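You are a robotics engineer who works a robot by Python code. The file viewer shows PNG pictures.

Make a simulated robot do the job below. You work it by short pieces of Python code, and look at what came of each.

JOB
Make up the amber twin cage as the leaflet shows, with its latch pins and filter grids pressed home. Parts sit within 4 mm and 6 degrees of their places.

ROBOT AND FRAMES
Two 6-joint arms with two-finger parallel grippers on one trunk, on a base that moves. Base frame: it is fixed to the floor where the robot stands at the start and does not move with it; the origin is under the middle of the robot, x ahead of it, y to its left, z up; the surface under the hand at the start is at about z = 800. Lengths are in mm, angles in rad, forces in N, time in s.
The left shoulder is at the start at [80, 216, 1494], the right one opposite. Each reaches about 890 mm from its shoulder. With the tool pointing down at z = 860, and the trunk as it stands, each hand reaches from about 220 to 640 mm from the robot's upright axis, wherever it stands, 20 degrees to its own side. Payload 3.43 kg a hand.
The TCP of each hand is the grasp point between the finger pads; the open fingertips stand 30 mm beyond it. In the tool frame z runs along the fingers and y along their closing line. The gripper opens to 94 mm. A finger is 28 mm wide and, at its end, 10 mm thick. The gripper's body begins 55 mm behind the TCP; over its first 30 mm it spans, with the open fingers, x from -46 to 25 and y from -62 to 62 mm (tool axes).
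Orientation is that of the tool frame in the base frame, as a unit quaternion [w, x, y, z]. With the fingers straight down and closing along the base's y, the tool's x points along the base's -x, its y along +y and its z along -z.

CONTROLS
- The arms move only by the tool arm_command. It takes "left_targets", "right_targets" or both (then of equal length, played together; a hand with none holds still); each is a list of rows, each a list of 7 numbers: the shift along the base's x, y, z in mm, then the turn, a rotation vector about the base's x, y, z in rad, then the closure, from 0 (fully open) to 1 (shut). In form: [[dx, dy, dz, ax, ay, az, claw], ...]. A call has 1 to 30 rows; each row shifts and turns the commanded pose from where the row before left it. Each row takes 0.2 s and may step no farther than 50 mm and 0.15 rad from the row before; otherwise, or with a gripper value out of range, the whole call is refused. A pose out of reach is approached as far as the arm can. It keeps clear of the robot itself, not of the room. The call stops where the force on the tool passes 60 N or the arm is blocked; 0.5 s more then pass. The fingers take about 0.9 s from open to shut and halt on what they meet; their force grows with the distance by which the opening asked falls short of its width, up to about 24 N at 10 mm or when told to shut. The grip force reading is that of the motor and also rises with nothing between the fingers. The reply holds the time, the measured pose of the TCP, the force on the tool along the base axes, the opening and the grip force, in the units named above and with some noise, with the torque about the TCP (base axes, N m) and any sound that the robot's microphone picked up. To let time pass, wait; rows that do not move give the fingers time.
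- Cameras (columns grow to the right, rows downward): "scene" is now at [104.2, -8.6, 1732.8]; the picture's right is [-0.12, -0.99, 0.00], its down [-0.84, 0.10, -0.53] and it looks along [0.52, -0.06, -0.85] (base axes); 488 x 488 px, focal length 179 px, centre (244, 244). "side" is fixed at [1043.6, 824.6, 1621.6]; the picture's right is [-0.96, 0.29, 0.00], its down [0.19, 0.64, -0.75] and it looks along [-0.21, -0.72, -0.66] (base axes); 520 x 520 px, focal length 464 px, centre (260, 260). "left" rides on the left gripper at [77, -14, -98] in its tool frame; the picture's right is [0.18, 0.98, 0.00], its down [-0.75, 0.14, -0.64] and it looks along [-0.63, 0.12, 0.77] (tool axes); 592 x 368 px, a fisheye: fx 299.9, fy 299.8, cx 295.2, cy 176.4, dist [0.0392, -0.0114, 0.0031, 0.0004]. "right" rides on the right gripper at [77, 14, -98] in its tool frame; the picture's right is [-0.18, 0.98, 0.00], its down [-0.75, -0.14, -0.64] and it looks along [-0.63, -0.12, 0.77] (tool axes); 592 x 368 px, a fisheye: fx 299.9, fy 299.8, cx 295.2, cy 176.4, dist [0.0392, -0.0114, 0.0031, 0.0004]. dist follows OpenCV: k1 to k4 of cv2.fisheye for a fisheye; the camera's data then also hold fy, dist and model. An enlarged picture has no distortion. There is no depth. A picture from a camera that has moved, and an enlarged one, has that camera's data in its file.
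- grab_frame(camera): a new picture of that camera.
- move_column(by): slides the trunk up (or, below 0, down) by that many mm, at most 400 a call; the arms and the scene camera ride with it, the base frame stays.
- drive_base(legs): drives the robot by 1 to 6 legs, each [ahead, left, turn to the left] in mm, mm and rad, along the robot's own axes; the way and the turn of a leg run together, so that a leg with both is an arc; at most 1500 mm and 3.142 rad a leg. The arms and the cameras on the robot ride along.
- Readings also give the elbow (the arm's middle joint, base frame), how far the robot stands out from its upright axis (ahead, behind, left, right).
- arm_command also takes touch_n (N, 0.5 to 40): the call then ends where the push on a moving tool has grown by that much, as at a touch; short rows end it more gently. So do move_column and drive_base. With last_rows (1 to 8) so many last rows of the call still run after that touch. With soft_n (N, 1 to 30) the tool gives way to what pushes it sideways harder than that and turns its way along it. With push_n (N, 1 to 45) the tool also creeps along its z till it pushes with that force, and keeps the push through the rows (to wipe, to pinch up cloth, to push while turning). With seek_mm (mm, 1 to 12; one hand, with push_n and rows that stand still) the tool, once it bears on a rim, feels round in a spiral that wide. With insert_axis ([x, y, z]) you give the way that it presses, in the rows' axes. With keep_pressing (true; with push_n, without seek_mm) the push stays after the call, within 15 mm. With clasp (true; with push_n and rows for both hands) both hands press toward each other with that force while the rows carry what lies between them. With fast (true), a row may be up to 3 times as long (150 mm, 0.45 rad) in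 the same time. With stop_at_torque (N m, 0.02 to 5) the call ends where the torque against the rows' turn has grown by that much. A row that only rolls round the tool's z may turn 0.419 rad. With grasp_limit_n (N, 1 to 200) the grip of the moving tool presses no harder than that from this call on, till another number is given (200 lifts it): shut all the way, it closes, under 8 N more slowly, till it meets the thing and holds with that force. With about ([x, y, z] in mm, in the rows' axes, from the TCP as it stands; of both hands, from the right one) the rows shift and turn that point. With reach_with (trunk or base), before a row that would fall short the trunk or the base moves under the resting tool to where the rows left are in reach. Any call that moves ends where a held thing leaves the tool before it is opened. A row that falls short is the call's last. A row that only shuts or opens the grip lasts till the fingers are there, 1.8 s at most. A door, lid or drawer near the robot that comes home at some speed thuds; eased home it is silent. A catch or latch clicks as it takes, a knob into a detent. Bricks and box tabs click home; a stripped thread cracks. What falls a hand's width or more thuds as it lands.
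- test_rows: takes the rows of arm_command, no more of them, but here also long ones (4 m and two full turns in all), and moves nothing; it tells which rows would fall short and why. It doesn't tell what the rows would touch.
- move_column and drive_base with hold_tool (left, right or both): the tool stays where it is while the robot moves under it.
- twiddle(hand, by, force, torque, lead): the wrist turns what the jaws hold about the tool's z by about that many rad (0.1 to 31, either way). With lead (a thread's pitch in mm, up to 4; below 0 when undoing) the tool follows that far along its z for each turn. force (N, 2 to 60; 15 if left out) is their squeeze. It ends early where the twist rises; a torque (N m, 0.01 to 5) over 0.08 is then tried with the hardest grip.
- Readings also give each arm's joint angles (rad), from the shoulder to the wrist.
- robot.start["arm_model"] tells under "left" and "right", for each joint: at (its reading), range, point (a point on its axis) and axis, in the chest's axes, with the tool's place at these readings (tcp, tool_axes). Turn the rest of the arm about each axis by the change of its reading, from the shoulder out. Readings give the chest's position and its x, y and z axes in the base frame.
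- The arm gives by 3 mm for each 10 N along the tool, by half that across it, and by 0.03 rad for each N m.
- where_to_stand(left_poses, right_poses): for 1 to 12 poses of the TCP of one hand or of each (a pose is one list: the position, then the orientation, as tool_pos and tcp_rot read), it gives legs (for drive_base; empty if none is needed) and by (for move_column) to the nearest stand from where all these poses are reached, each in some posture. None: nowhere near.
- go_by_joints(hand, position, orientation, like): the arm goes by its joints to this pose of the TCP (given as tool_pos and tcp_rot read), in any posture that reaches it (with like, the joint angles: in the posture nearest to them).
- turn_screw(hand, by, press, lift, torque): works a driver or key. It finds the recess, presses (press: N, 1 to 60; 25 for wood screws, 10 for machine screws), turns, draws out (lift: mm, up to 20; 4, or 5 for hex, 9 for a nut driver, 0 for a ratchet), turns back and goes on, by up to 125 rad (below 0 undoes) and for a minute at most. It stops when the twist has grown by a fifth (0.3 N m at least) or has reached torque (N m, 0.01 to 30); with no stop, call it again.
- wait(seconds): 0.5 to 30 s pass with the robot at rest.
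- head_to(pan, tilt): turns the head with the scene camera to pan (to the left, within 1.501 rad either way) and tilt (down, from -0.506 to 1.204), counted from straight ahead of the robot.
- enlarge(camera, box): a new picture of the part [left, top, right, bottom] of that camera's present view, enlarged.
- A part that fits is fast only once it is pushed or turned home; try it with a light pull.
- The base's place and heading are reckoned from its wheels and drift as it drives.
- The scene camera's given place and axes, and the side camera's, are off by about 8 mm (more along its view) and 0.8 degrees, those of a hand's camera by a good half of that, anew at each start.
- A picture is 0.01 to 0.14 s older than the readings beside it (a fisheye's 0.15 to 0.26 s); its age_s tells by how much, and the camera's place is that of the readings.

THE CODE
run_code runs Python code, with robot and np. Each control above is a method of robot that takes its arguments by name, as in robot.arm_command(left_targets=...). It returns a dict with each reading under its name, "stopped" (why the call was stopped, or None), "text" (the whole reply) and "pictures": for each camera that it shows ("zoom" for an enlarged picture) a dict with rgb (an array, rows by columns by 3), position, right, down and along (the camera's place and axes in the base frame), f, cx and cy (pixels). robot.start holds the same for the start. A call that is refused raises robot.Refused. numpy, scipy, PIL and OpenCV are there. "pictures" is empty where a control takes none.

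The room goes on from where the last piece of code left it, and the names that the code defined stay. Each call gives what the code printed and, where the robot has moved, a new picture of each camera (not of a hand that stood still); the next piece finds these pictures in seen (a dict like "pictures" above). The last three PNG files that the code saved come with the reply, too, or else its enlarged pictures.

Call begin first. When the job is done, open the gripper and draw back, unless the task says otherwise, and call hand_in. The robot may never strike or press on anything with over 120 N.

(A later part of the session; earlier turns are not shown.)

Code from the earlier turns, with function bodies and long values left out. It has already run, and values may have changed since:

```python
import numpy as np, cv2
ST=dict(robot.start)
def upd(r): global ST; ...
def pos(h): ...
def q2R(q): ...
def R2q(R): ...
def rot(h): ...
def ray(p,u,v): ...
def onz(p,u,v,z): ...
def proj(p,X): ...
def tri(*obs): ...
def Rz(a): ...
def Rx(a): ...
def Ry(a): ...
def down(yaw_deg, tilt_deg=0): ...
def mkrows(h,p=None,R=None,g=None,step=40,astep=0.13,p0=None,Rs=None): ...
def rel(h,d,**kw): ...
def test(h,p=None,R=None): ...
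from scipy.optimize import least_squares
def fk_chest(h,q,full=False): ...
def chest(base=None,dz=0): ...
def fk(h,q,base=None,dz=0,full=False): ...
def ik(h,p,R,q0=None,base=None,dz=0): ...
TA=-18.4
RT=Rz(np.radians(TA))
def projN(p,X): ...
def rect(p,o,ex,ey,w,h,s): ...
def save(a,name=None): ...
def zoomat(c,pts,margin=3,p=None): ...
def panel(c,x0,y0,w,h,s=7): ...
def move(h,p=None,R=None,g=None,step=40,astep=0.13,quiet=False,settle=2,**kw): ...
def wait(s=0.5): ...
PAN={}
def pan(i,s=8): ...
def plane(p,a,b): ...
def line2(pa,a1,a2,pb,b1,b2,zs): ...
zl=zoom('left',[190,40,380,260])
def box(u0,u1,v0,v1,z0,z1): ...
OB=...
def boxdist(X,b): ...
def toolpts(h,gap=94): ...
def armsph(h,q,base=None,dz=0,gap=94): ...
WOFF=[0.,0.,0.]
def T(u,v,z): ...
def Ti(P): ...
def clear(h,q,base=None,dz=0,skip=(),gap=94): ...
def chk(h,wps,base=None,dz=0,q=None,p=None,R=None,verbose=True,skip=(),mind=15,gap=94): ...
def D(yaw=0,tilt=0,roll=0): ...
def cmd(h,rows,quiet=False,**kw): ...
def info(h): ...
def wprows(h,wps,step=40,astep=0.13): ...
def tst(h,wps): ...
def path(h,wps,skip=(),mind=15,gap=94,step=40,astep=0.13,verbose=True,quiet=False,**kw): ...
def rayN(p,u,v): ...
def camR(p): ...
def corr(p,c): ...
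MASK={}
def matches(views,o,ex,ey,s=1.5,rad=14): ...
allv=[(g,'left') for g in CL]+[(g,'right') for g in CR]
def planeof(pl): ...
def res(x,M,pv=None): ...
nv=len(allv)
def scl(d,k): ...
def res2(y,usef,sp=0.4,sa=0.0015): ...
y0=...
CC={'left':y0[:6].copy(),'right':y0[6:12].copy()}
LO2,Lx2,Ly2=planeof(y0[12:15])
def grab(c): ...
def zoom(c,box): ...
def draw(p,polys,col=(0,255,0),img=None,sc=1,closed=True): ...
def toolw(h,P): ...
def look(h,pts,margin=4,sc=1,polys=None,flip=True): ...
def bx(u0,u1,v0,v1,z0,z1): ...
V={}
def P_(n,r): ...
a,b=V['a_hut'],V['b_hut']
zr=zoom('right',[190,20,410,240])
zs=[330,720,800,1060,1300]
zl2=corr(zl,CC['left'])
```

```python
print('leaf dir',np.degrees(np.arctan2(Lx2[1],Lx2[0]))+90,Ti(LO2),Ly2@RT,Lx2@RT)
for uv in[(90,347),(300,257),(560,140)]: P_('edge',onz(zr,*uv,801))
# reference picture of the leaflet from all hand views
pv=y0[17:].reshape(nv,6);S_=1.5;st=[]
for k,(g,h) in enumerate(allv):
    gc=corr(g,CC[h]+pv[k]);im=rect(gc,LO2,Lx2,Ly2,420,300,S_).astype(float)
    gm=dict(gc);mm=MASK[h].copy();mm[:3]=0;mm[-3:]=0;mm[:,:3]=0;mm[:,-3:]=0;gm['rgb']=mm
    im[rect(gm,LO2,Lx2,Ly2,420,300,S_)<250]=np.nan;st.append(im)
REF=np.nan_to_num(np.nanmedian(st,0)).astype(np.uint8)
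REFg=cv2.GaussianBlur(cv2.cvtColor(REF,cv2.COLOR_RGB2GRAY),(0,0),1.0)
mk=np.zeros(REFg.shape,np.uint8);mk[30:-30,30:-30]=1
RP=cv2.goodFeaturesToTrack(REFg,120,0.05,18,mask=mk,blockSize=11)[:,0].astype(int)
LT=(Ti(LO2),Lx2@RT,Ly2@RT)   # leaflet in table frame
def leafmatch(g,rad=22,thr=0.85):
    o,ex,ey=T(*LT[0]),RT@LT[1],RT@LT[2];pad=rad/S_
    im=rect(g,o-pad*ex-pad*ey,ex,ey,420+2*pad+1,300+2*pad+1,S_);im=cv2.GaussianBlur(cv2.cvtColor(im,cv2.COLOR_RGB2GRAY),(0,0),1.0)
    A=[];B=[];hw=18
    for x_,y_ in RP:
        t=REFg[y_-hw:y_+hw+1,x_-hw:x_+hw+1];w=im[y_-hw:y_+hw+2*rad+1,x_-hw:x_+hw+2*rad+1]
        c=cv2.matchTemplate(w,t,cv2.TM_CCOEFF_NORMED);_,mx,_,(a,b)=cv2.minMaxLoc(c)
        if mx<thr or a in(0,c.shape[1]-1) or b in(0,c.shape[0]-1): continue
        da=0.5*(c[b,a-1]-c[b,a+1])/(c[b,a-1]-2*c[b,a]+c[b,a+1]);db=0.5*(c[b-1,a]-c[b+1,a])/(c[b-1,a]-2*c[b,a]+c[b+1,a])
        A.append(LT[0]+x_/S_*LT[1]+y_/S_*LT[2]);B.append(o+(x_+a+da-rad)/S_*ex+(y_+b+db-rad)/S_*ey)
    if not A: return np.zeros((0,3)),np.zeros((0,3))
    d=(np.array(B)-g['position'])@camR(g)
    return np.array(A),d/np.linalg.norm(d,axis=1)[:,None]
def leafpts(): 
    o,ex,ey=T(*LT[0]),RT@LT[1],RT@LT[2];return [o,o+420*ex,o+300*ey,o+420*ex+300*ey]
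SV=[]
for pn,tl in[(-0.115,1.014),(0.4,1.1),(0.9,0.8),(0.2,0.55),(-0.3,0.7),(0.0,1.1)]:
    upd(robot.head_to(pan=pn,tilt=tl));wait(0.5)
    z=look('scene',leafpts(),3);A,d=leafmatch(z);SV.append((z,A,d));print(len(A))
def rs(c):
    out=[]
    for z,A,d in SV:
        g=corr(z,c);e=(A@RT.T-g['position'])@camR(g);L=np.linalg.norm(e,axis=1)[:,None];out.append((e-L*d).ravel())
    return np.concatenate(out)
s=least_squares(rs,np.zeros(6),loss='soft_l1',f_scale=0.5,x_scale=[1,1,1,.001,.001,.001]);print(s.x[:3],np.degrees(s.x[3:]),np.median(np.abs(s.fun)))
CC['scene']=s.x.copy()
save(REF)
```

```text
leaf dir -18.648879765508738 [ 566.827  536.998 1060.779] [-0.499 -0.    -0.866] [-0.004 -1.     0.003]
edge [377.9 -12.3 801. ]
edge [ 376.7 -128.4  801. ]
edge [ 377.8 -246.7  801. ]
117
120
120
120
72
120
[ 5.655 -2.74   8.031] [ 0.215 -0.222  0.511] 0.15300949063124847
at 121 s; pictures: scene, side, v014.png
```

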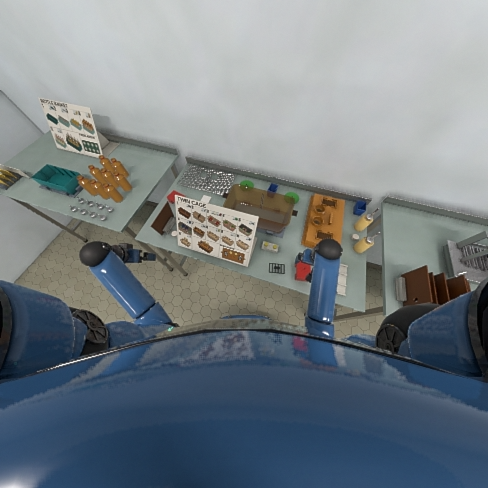

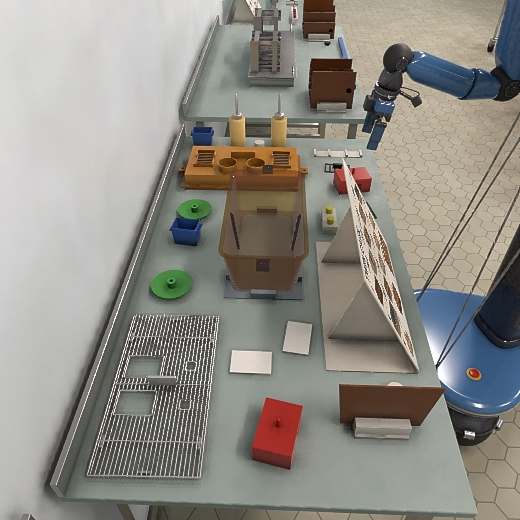

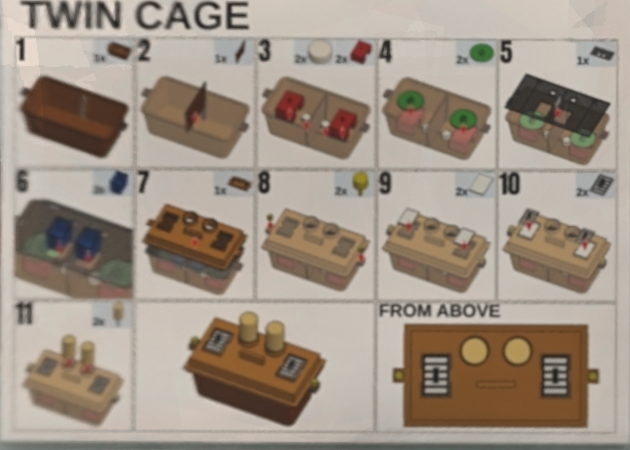

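```python
OB['table']=box(377,1080,-505,811,740,801)
RT0=RT.copy()
def basepose():
    x,y,th=ST['robot x, y, heading'];p=Ti([x,y,0]);return p[0],p[1],np.degrees(th)-TA
def baseW(u,v,hd): 
    p=T(u,v,0);return (p[0],p[1],np.radians(hd+TA))
def aimhead(P):
    x,y,th=ST['robot x, y, heading'];c=np.array(ST['chest position'])+[0,0,260]
    d=Rz(-th)@(np.array(P)-c);pn=np.arctan2(d[1],d[0]);tl=np.arctan2(-d[2],np.hypot(d[0],d[1])-60)
    upd(robot.head_to(pan=float(np.clip(pn,-1.45,1.45)),tilt=float(np.clip(tl,-0.4,1.15))))
def reloc(cam='scene',apply=True):
    global RT,WOFF,TA
    if cam=='scene': aimhead(T(490,327,930))
    wait(0.5);z=look(cam,leafpts(),8) if cam=='scene' else grab(cam)
    A,d=leafmatch(z,rad=36)
    if len(A)<10: print('reloc: few points',len(A));return z
    c0=A.mean(0)
    def f(x):
        X=((A-c0)@Rz(x[2]).T+c0+[x[0],x[1],0])@RT.T+WOFF;e=(X-z['position'])@camR(z);return (e-np.linalg.norm(e,axis=1)[:,None]*d).ravel()
    s=least_squares(f,np.zeros(3),loss='cauchy',f_scale=1.0,x_scale=[1,1,.002]);x=s.x
    print('reloc n',len(A),'shift',x[:2].round(1),'deg %.2f'%np.degrees(x[2]),'res %.2f'%np.median(np.abs(s.fun)))
    if apply:
        WOFF=list(np.array(WOFF)+RT@(c0+[x[0],x[1],0]-Rz(x[2])@c0));RT=RT@Rz(x[2]);TA+=np.degrees(x[2])
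    print('base',np.round(basepose(),1));return z
def drive(way,mind=25,skip=(),go=True):
    # way: list of (u,v,heading); each entry is done as a pure turn or a pure shift (turn first)
    cur=np.array(basepose());legs=[];worst=(1e9,)
    for w in way:
        w=np.array(w,float);assert w[0]<=180
        for nxt in (np.r_[cur[:2],w[2]],w):
            dd=nxt-cur
            if abs(dd[2])<0.3 and np.hypot(*dd[:2])<2: continue
            n=int(max(2,np.hypot(*dd[:2])/30,abs(dd[2])/3))
            for t in np.linspace(0,1,n+1):
                for h in('left','right'):
                    c=clear(h,ST[h+'_joint angles'],baseW(*(cur+dd*t)),0,skip)+(h,);worst=min(worst,c)
            loc=Rz(-np.radians(cur[2]))@[dd[0],dd[1],0]
            legs.append([float(loc[0]),float(loc[1]),float(np.radians(dd[2]))]);cur=nxt
    print('legs',np.round(legs,2).tolist(),'clear',worst)
    if worst[0]<mind or not go: print('NOT DRIVEN');return False
    r=upd(robot.drive_base(legs=legs))
    print('stopped:',r['stopped'],'base',np.round(basepose(),1));return not r['stopped']
path('left',[(np.array([260,490,1060]),down(20,15))])
if drive([(165,200,0)]): z=reloc()
```

```text
[  92.  547. 1060.] err 0.0 mar 0.11 [ 1.1  -0.12  0.    2.22  0.19 -1.9  -0.67] clr (251, 'div', 'finger')
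left uvz [  89.9  546.  1062.7] ypr [ 38.2 -15.   -0.3] F [ 0.5 -0.  -0.1] M [0.02 0.01 0.01] gap 93.9 gf 0.1 t 122.5
legs [[0.0, 0.0, -0.32], [165.35, 200.22, 0.0]] clear (73, 'tub', 'finger', 'right')
stopped: None base [164.4 196.7  -1.6]
reloc n 120 shift [ 2.9 -4.9] deg -0.43 res 0.06
base [162.3 198.7  -1.2]
at 128 s; pictures: scene, right, left, side, 250_zoom.png
```

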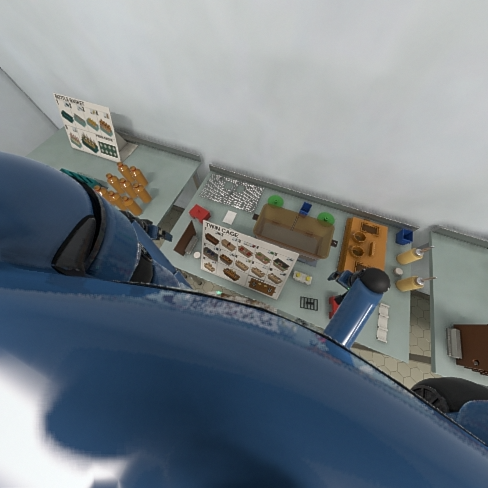

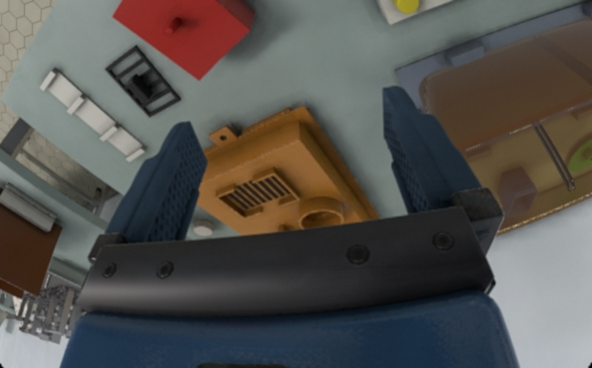

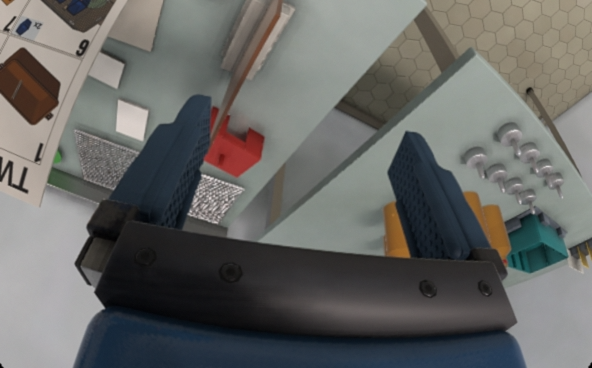

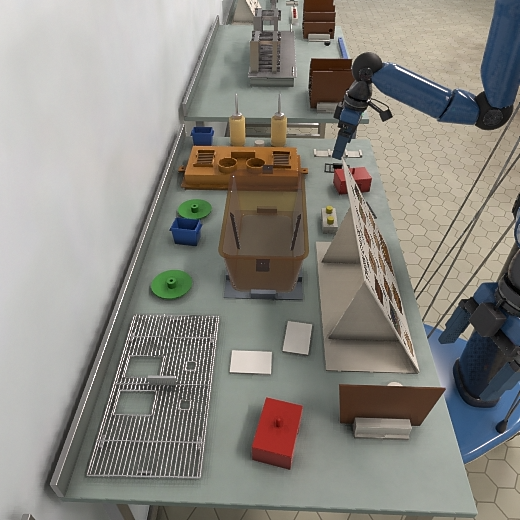

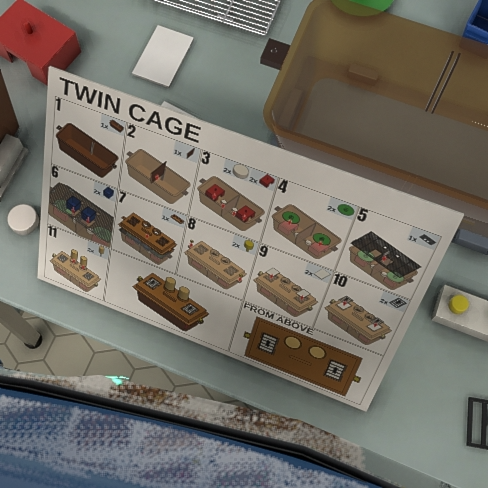

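```python
def P(h): return Ti(pos(h))
def Q(h): return RT.T@rot(h)
def Dn(yaw=0,tilt=0,roll=0): return down(yaw,tilt)@Rz(np.radians(roll))
def toT(g):
    q=dict(g)
    if g.get('cam')=='side': Rm,off=RT0,np.zeros(3)
    else: Rm,off=RT,np.array(WOFF)
    q['position']=(np.array(g['position'])-off)@Rm
    for k in('right','down','along'): q[k]=np.array(g[k])@Rm
    if g.get('cam') in('left','right'): q['tool']=(P(g['cam']),Q(g['cam']))
    return q
def G(c): return toT(grab(c))
def Zb(c,box): return toT(zoom(c,box))
def Z(c,pts,margin=3):
    g=G(c);u,v=projN(g,np.array(pts,float));H,W=g['rgb'].shape[:2]
    return Zb(c,[max(0,u.min()-margin),max(0,v.min()-margin),min(W,u.max()+margin),min(H,v.max()+margin)])
def B(u0,u1,v0,v1,z0,z1): return [(u,v,z) for u in(u0,u1) for v in(v0,v1) for z in(z0,z1)]
def C(p,r): return B(p[0]-r,p[0]+r,p[1]-r,p[1]+r,p[2]-r/2,p[2]+r/2)
def W_(wps): return [(T(*p),RT@R) for p,R in wps]
def go(h,wps,**kw): return path(h,W_(wps),**kw)
def ck(h,wps,base=None,**kw): return chk(h,W_(wps),base=None if base is None else baseW(*base),**kw)
def pr(n,r):
    if isinstance(r,tuple): print(n,r[0].round(1),r[1]); return r[0]
    print(n,np.round(r,1)); return r
def toolT(h,X): return np.array(X,float)@Q(h).T+P(h)
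go('right',[((620,-40,1040),Dn(30,5)),((745,20,1040),Dn(90,0))]);wait()
V['t1']=G('right');V['t1s']=Z('right',B(640,845,140,175,830,940));V['t1l']=Z('right',C((743,359,934),30));V['t1r']=Z('right',C((741,-46,934),30))
```

```text
[ 620.  -40. 1040.] err 0.0 mar 0.05 [ 0.07  0.08  0.    1.95  0.05 -1.96 -0.59] clr (74, 'tub', 'finger')
[ 745.   20. 1040.] err 0.0 mar 0.05 [-0.09  0.46  0.    1.41  0.   -1.87 -1.5 ] clr (72, 'tub', 'finger')
right uvz [ 743.5   20.3 1039.2] ypr [89.9 -0.2 -0.1] F [0.7 0.  0.8] M [ 0.01 -0.02 -0.03] gap 93.9 gf 0.0 t 131.7
at 132 s; pictures: scene, right, side, 257_zoom.png, 259_zoom.png, 261_zoom.png
```

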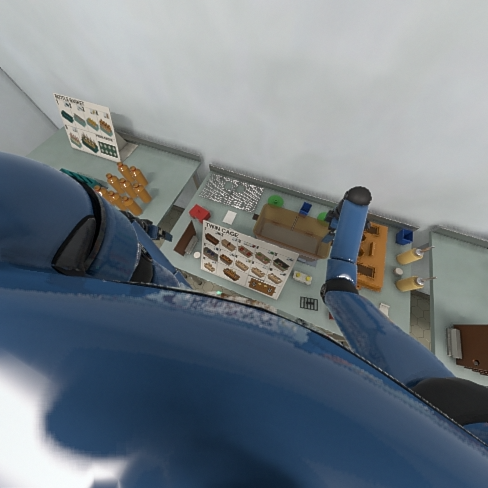

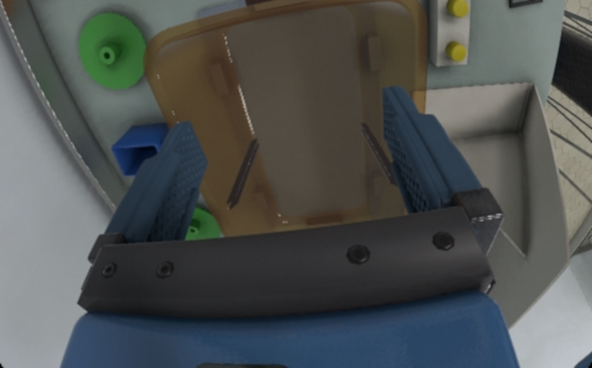

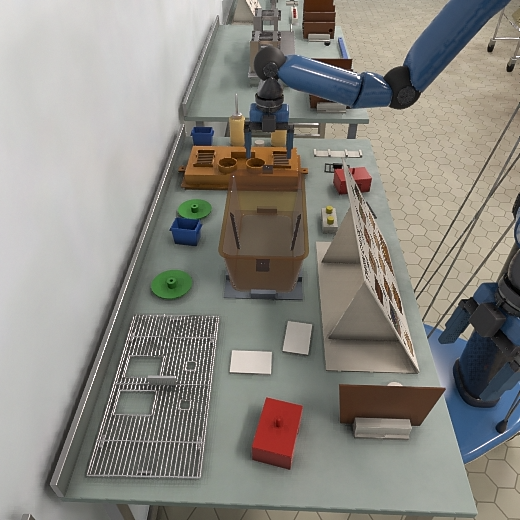

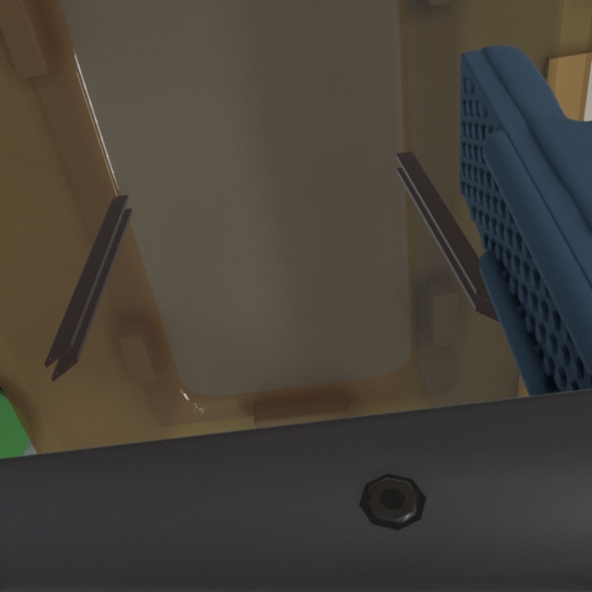

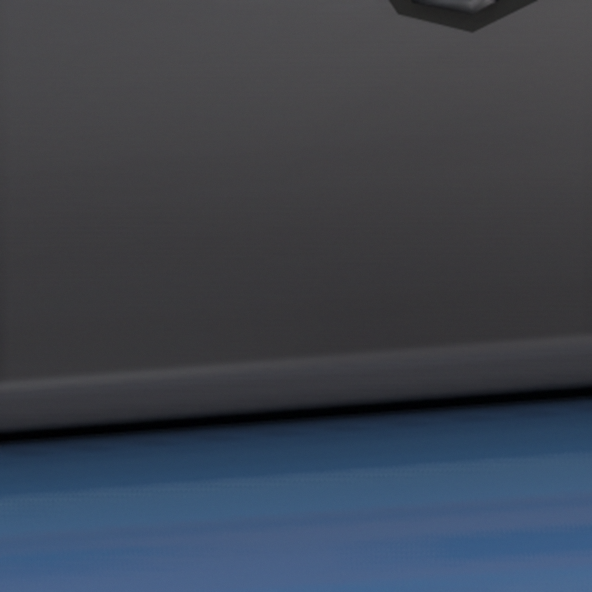

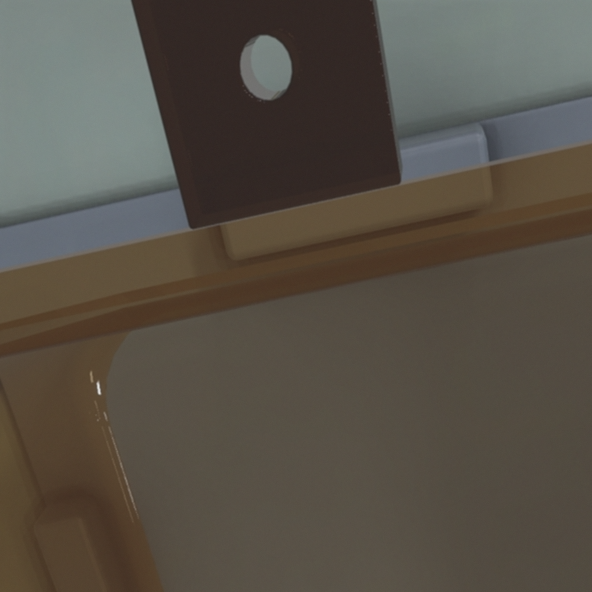

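```python
go('right',[((745,190,1030),Dn(90,0))]);wait()
V['t2']=G('right');V['t2f']=Z('right',B(800,845,140,175,830,940));V['t2n']=Z('right',B(640,685,140,175,830,940))
go('right',[((745,310,1070),Dn(90,10))]);wait()
V['t3']=G('right');V['t3l']=Z('right',C((743,359,934),30))
```

```text
[ 745.  190. 1030.] err 0.0 mar 0.15 [-0.41  0.58  0.    1.18  0.   -1.76 -1.18] clr (63, 'tub', 'finger')
right uvz [ 745.6  190.2 1032.1] ypr [89.9  0.2 -0. ] F [-0.3  0.1  0. ] M [ 0.03 -0.03 -0.02] gap 93.9 gf 0.1 t 134.2
[ 745.  310. 1070.] err 0.0 mar 0.25 [-0.54  0.72  0.    1.04  0.15 -1.68 -1.03] clr (74, 'tub', 'finger')
right uvz [ 747.4  307.7 1072.1] ypr [ 90.  -10.1   0.1] F [ 0.4  0.4 -0.2] M [-0.02  0.02  0.02] gap 93.9 gf 0.1 t 136.3
at 137 s; pictures: scene, right, side, 268_zoom.png, 270_zoom.png, 276_zoom.png
```

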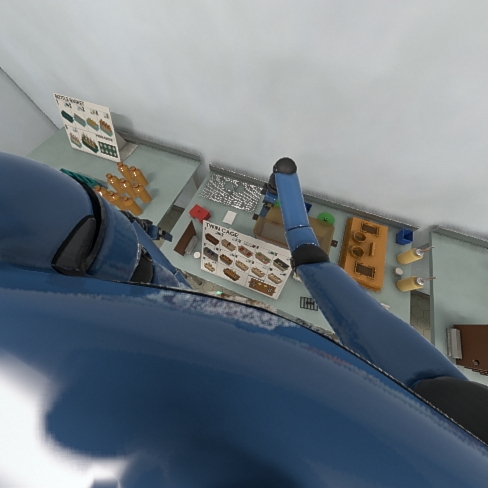

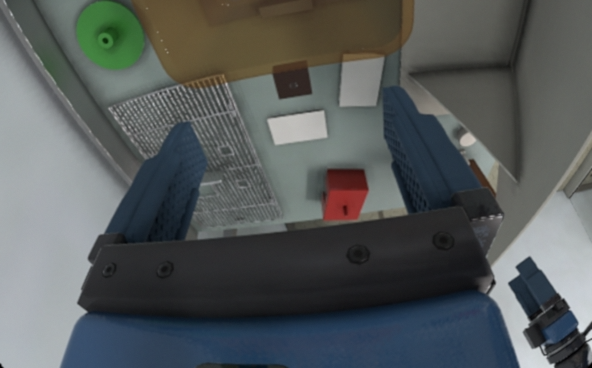

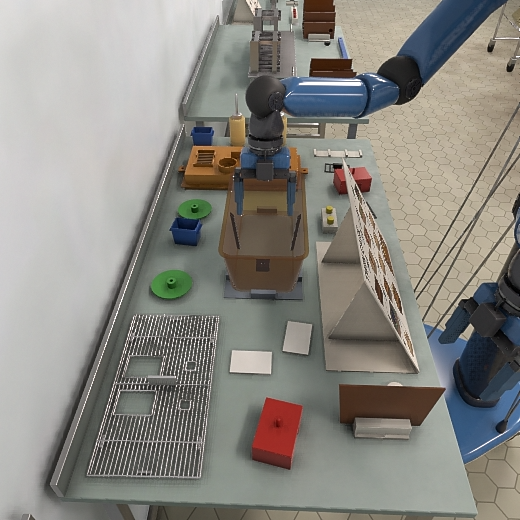

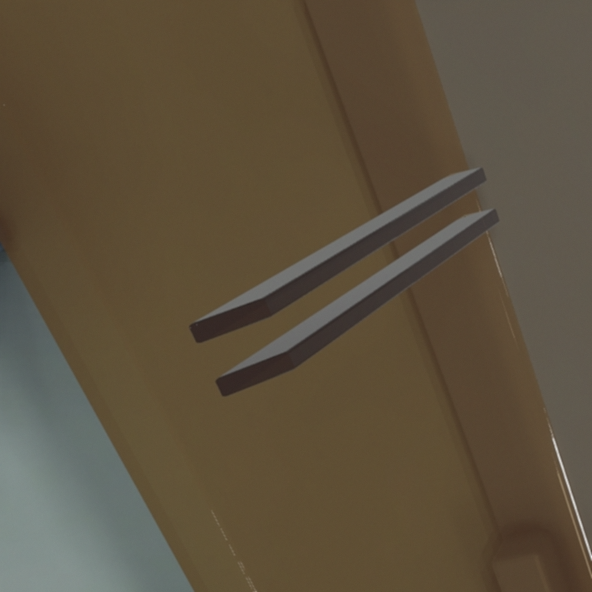

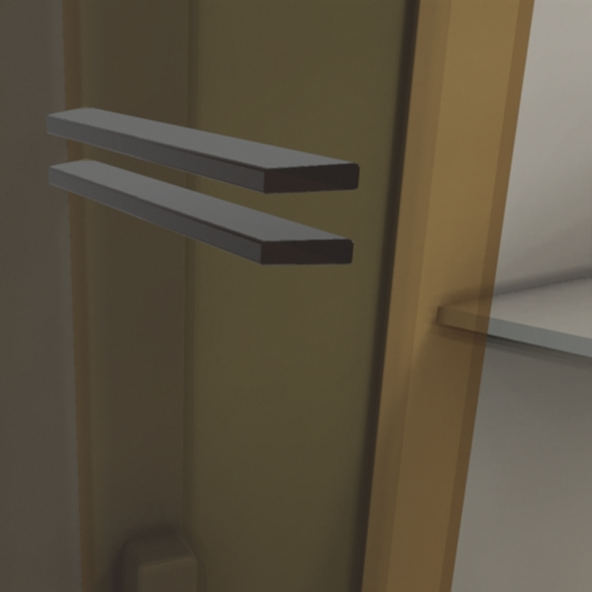

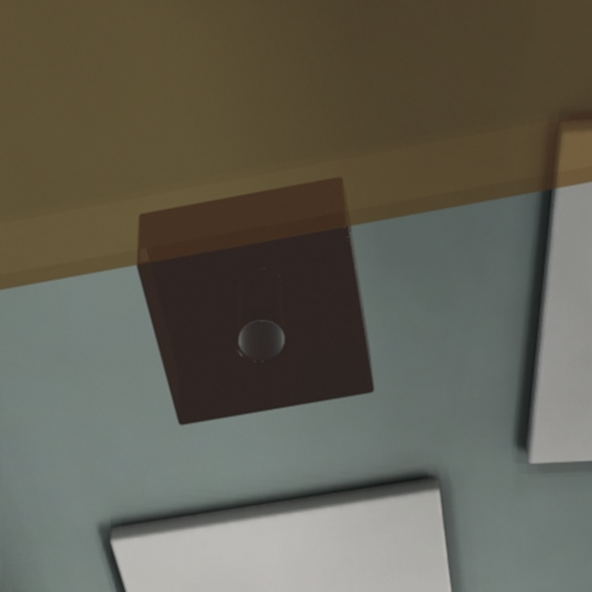

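```python
go('right',[((745,420,1070),Dn(90,5))]);wait()
V['t4']=G('right');V['t4l']=Z('right',C((743,359,934),30))
go('right',[((745,150,1050),Dn(10,0)),((745,160,1040),Dn(-90,0))]);wait()
V['t5']=G('right');V['t5f']=Z('right',B(800,845,140,175,830,940));V['t5n']=Z('right',B(640,685,140,175,830,940))
go('right',[((745,0,1040),Dn(-90,0))]);wait()
V['t6']=G('right');V['t6r']=Z('right',C((741,-46,934),30))
save(np.hstack([V['t4l']['rgb'],V['t6r']['rgb']]));save(np.hstack([V['t5f']['rgb'],V['t5n']['rgb']]))
```

```text
[ 745.  420. 1070.] err 8.7 mar 0.18 [-0.71  1.15  0.    0.22  0.07 -1.29 -0.9 ] clr (103, 'tub', 'finger')
NOT RUN
[ 745.  150. 1050.] err 0.0 mar 0.16 [-0.34  0.55  0.    1.31  0.   -1.85  0.14] clr (75, 'leaf', 'fore')
[ 745.  160. 1040.] err 0.0 mar 0.16 [-0.36  0.55  0.    1.27  0.   -1.82  1.91] clr (71, 'leaf', 'fore')
right uvz [ 742.8  163.1 1039.8] ypr [-90.   -0.1  -0.2] F [0.1 0.  0.4] M [-0.01  0.01  0.01] gap 93.9 gf 0.1 t 142.7
[ 745.   -0. 1040.] err 0.0 mar 0.13 [-0.05  0.46  0.    1.41  0.   -1.87  1.6 ] clr (72, 'leaf', 'fore')
right uvz [ 746.6   -1.6 1038. ] ypr [-90.3   0.2   0.1] F [-0.2 -0.3 -0.1] M [-0.    0.04  0.02] gap 93.9 gf 0.0 t 145.1
at 146 s; pictures: scene, right, side, v015.png, v016.png
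```

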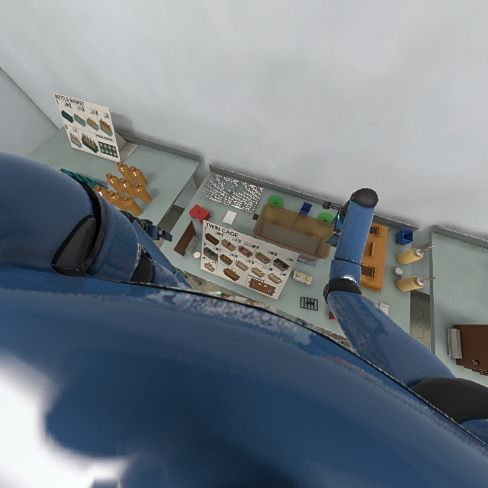

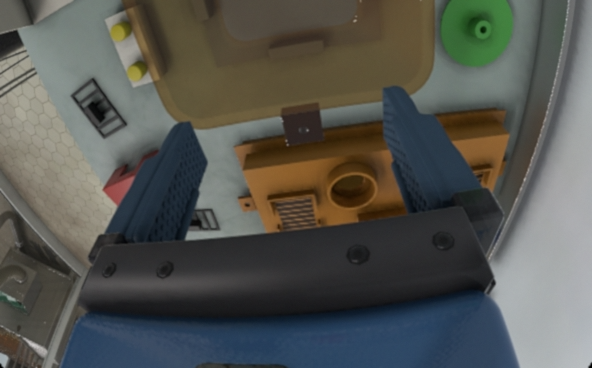

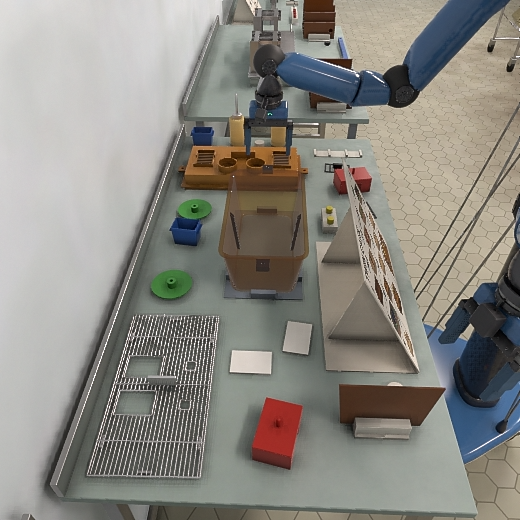

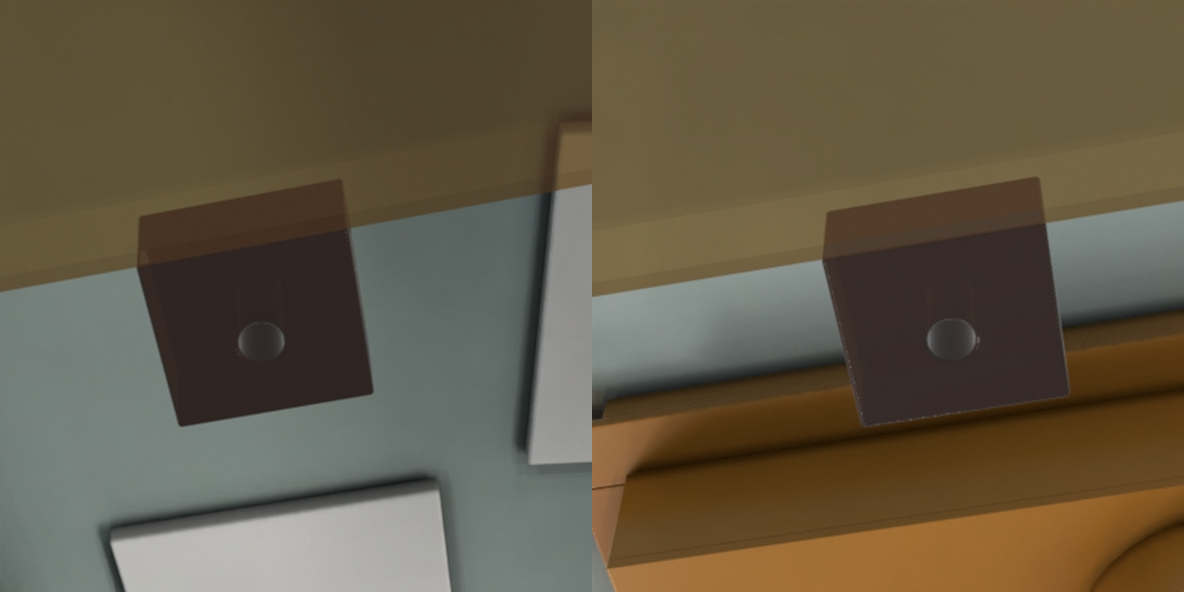

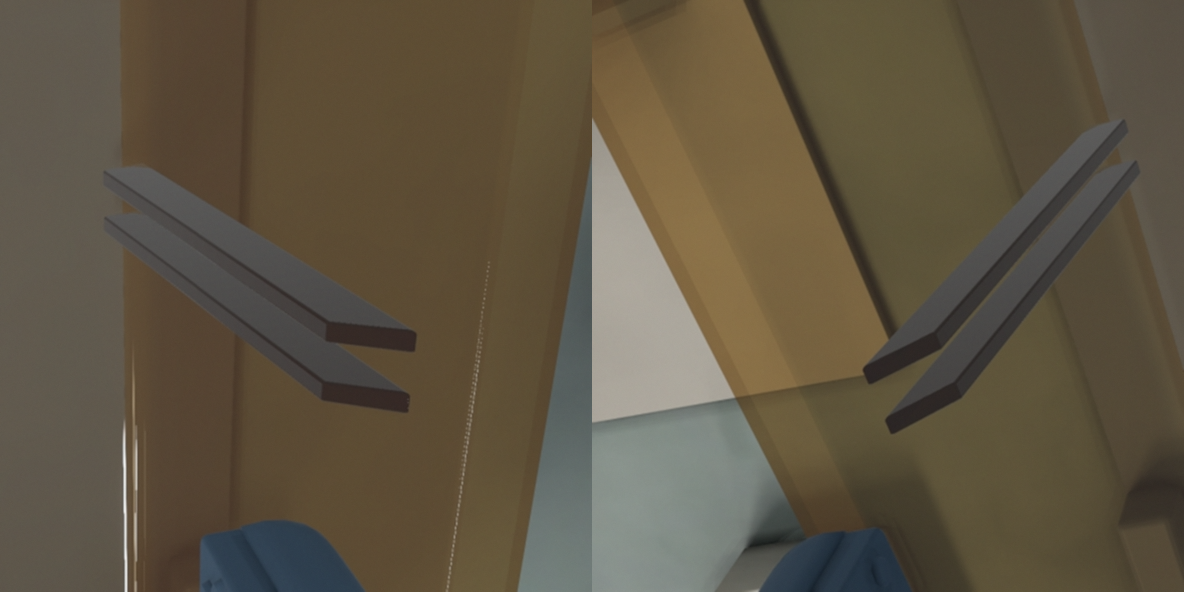

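```python
class Halt(Exception): pass
def go(h,wps,**kw):
    if not path(h,W_(wps),**kw): raise Halt('go')
a,b=V['t2f'],V['t5f']
pr('far slot -v face inner',tri((a,272,314),(b,323,380)));pr('far slot +v face inner',tri((a,288,350),(b,326,341)))
pr('far slot -v face outer',tri((a,198,343),(b,410,394)));pr('far slot +v face outer',tri((a,215,379),(b,415,351)))
pr('far bot',tri((a,486,180),(b,105,217)));pr('far bot',tri((a,496,208),(b,104,185)))
a,b=V['t2n'],V['t5n']
pr('near slot -v inner',tri((a,263,193),(b,366,383)));pr('near +v inner',tri((a,262,241),(b,349,348)))
pr('near slot -v outer',tri((a,358,189),(b,293,418)));pr('near +v outer',tri((a,353,240),(b,277,384)))
pr('near bot',tri((a,48,134),(b,545,160)));pr('near bot',tri((a,50,167),(b,536,133)))
h=pr('lugR hole',tri((V['t1r'],266,67),(V['t6r'],359,340)))
pr('lugR c',tri((V['t1r'],189,228),(V['t6r'],454,222)));pr('lugR c',tri((V['t1r'],401,184),(V['t6r'],231,260)))
for uv in[(261,340),(179,424),(373,391),(138,264),(350,228)]: pr('lugL',onz(V['t3l'],*uv,h[2]))
for uv in[(269,427),(478,394)]: pr('lugR out',onz(V['t6r'],*uv,h[2]))
# top views of the rim
def top(g,u0,u1,v0,v1,z,s): return rect(g,(u1,v1,z),(0,-1,0),(-1,0,0),v1-v0,u1-u0,s)
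def gridon(im,u0,u1,v0,v1,s,st=20):
    im=im.copy()
    for u in np.arange(np.ceil(u0/st)*st,u1,st):
        y=int((u1-u)*s);cv2.line(im,(0,y),(12,y),(255,255,0),1);cv2.putText(im,str(int(u)),(14,y+4),0,0.38,(255,255,0),1)
    for v in np.arange(np.ceil(v0/st)*st,v1,st):
        x=int((v1-v)*s);cv2.line(im,(x,0),(x,12),(255,255,0),1);cv2.putText(im,str(int(v)),(x-12,24),0,0.38,(255,255,0),1)
    return im
a_=(620,870,-80,400)
save(np.vstack([gridon(top(V[k],*a_,h[2],2),*a_,2) for k in('t2','t6','t3')]))
```

```text
far slot -v face inner [828.6 152.  914.8] [0.0, 0.0]
far slot +v face inner [828.5 157.6 915.1] [0.1, 0.1]
far slot -v face outer [837.3 152.  925.3] [0.0, 0.0]
far slot +v face outer [837.5 157.6 925. ] [0.0, 0.0]
far bot [815.3 152.2 811.4] [0.0, 0.0]
far bot [815.3 157.9 811.2] [0.1, 0.1]
near slot -v inner [668.9 153.2 915.6] [0.5, 0.5]
near +v inner [668.5 158.9 915.2] [0.4, 0.4]
near slot -v outer [659.5 153.4 925. ] [0.5, 0.5]
near +v outer [659.6 159.1 925.1] [0.4, 0.4]
near bot [681.8 153.6 812.1] [0.4, 0.4]
near bot [681.6 159.  811.9] [0.4, 0.4]
lugR hole [746.7 -48.2 938.7] [0.3, 0.3]
lugR c [761.9 -33.1 938.3] [0.4, 0.4]
lugR c [732.1 -32.7 939.1] [0.4, 0.4]
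lugL [749.7 358.3 938.7]
lugL [764.6 370.1 938.7]
lugL [734.9 370.3 938.7]
lugL [764.2 342.9 938.7]
lugL [734.4 343.5 938.7]
lugR out [731.9 -60.2 938.7]
lugR out [761.9 -60.2 938.7]
at 146 s; pictures: v017.png
```

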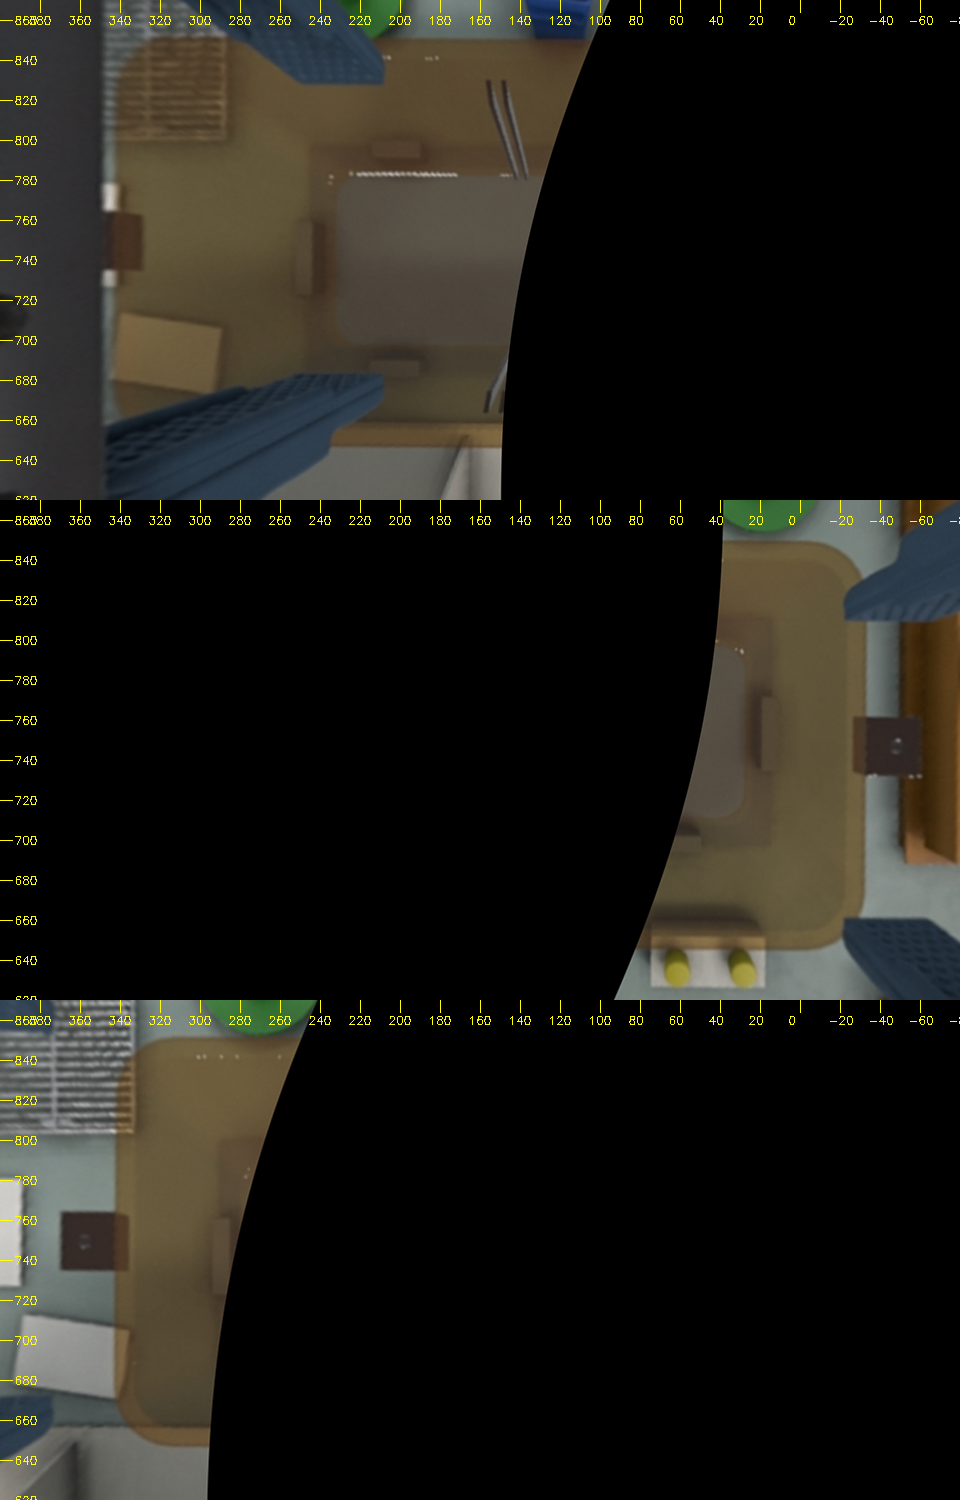

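```python
TUB=np.array([748.3,155.3,938.7]);TYAW=-0.44
def TB(x,y,z=0): # leaflet-style tub frame: x to the right, y to the back, z from the rim top
    return TUB+Rz(np.radians(TYAW))@np.array([y,-x,z],float)
def repan(i,s=16,y0_=20,h=60):
    r_,c_=divmod(i-1,5);z=corr(PAN[i][1],CC['left'])
    return rect(z,LO2+Lx2*(6+79.5*c_)+Ly2*(23+87*r_+y0_),Lx2,Ly2,82,h,s)
P3=repan(3,y0_=24,h=62);P4=repan(4,y0_=24,h=62)
save(P3);save(P4)
```

```text
at 146 s; pictures: v018.png, v019.png
```

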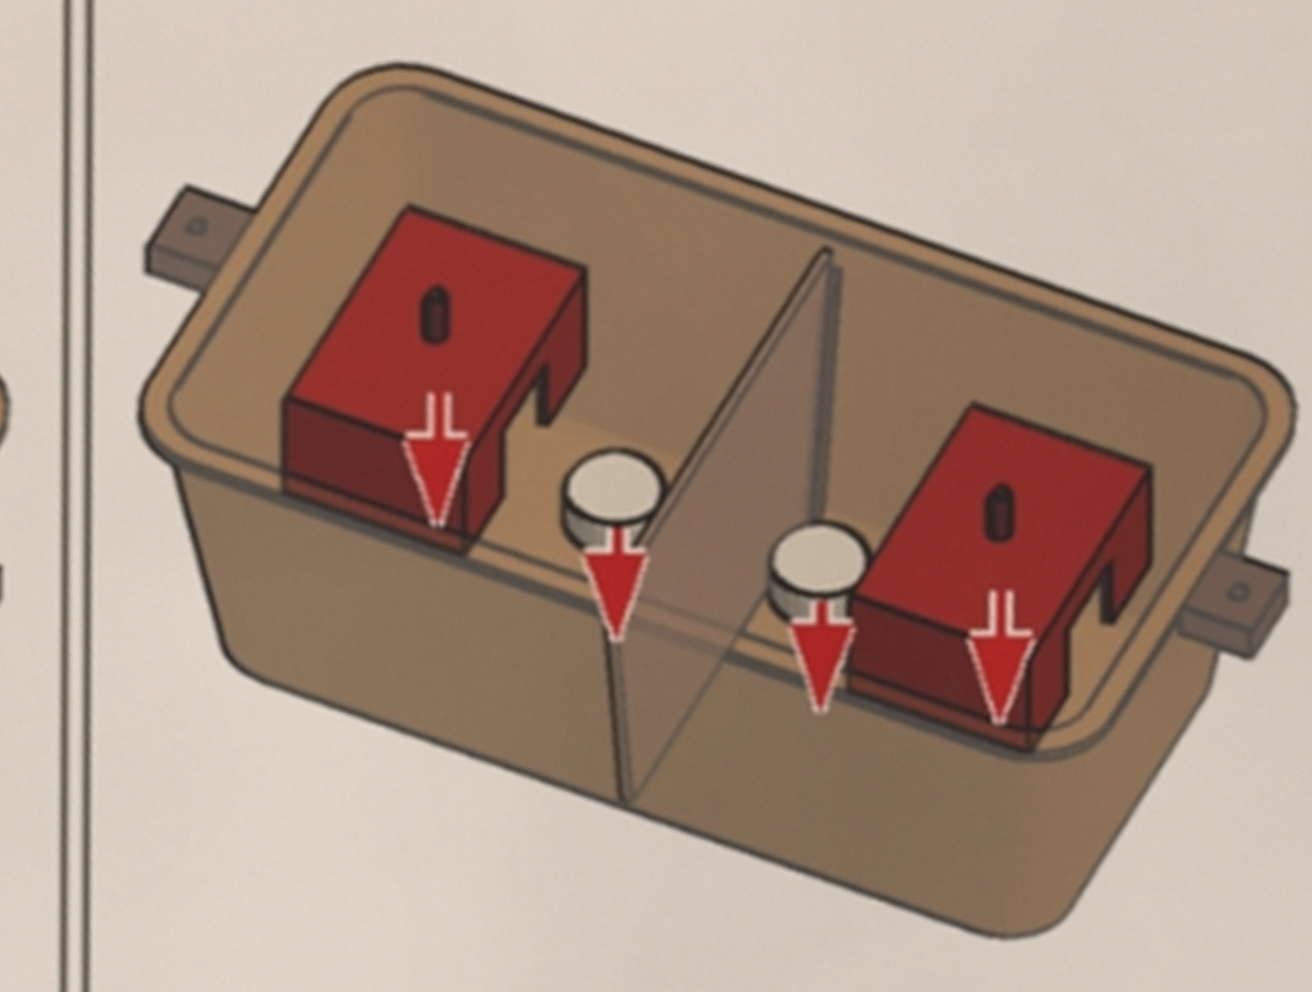

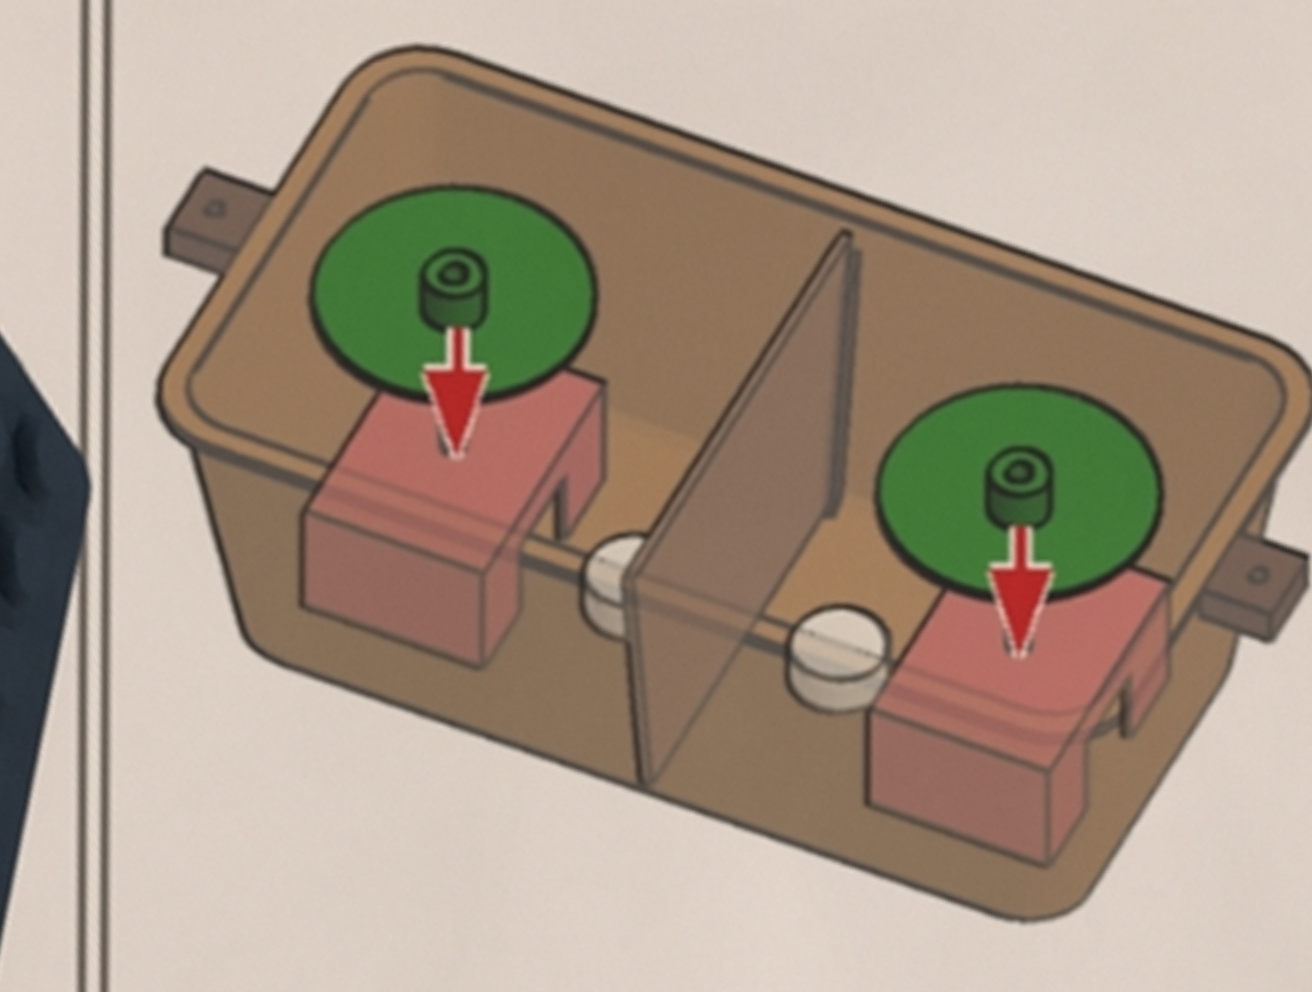

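```python
OB['tub']=box(646,851,-34,345,800,939);OB['lugs']=box(731,766,-61,371,920,939)
go('right',[((680,-130,1045),Dn(-20,0)),((520,-260,1045),Dn(-20,10))])
go('left',[((470,690,1030),Dn(0,5))]);wait()
V['d1']=G('left');V['d1z']=Z('left',B(415,615,640,675,800,935))
go('left',[((530,770,1000),Dn(-75,10))]);wait()
V['d2']=G('left');V['d2z']=Z('left',B(415,615,640,675,800,935))
```

```text
[ 680. -130. 1045.] err 0.0 mar 0.04 [ 0.23  0.32  0.    1.64  0.   -1.97  0.1 ] clr (70, 'tub', 'finger')
[ 520. -260. 1045.] err 0.0 mar 0.04 [ 0.73  0.01  0.    2.04  0.07 -1.89 -0.37] clr (96, 'tub', 'finger')
right uvz [ 519.8 -263.2 1046. ] ypr [-20.1 -10.1  -0.2] F [-0.2  0.3 -0.5] M [ 0.    0.   -0.01] gap 93.9 gf 0.1 t 149.4
[ 470.  690. 1030.] err 0.0 mar 0.05 [ 0.95  0.01  0.    2.    0.08 -1.96 -0.9 ] clr (68, 'div', 'finger')
left uvz [ 469.2  688.7 1029.7] ypr [ 0.2 -5.   0.1] F [ 0.4 -0.1 -1. ] M [-0.01  0.02 -0.01] gap 93.9 gf 0.1 t 150.5
[ 530.  770. 1000.] err 0.0 mar 0.06 [ 0.98  0.35  0.    1.45  0.14 -1.91 -2.23] clr (58, 'div', 'finger')
left uvz [ 529.6  771.3 1000.8] ypr [-75.2 -10.3  -0. ] F [ 0.1 -0.4 -0.2] M [ 0.03  0.04 -0.01] gap 93.9 gf 0.0 t 153.7
at 154 s; pictures: scene, right, left, side, 304_zoom.png, 310_zoom.png
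```

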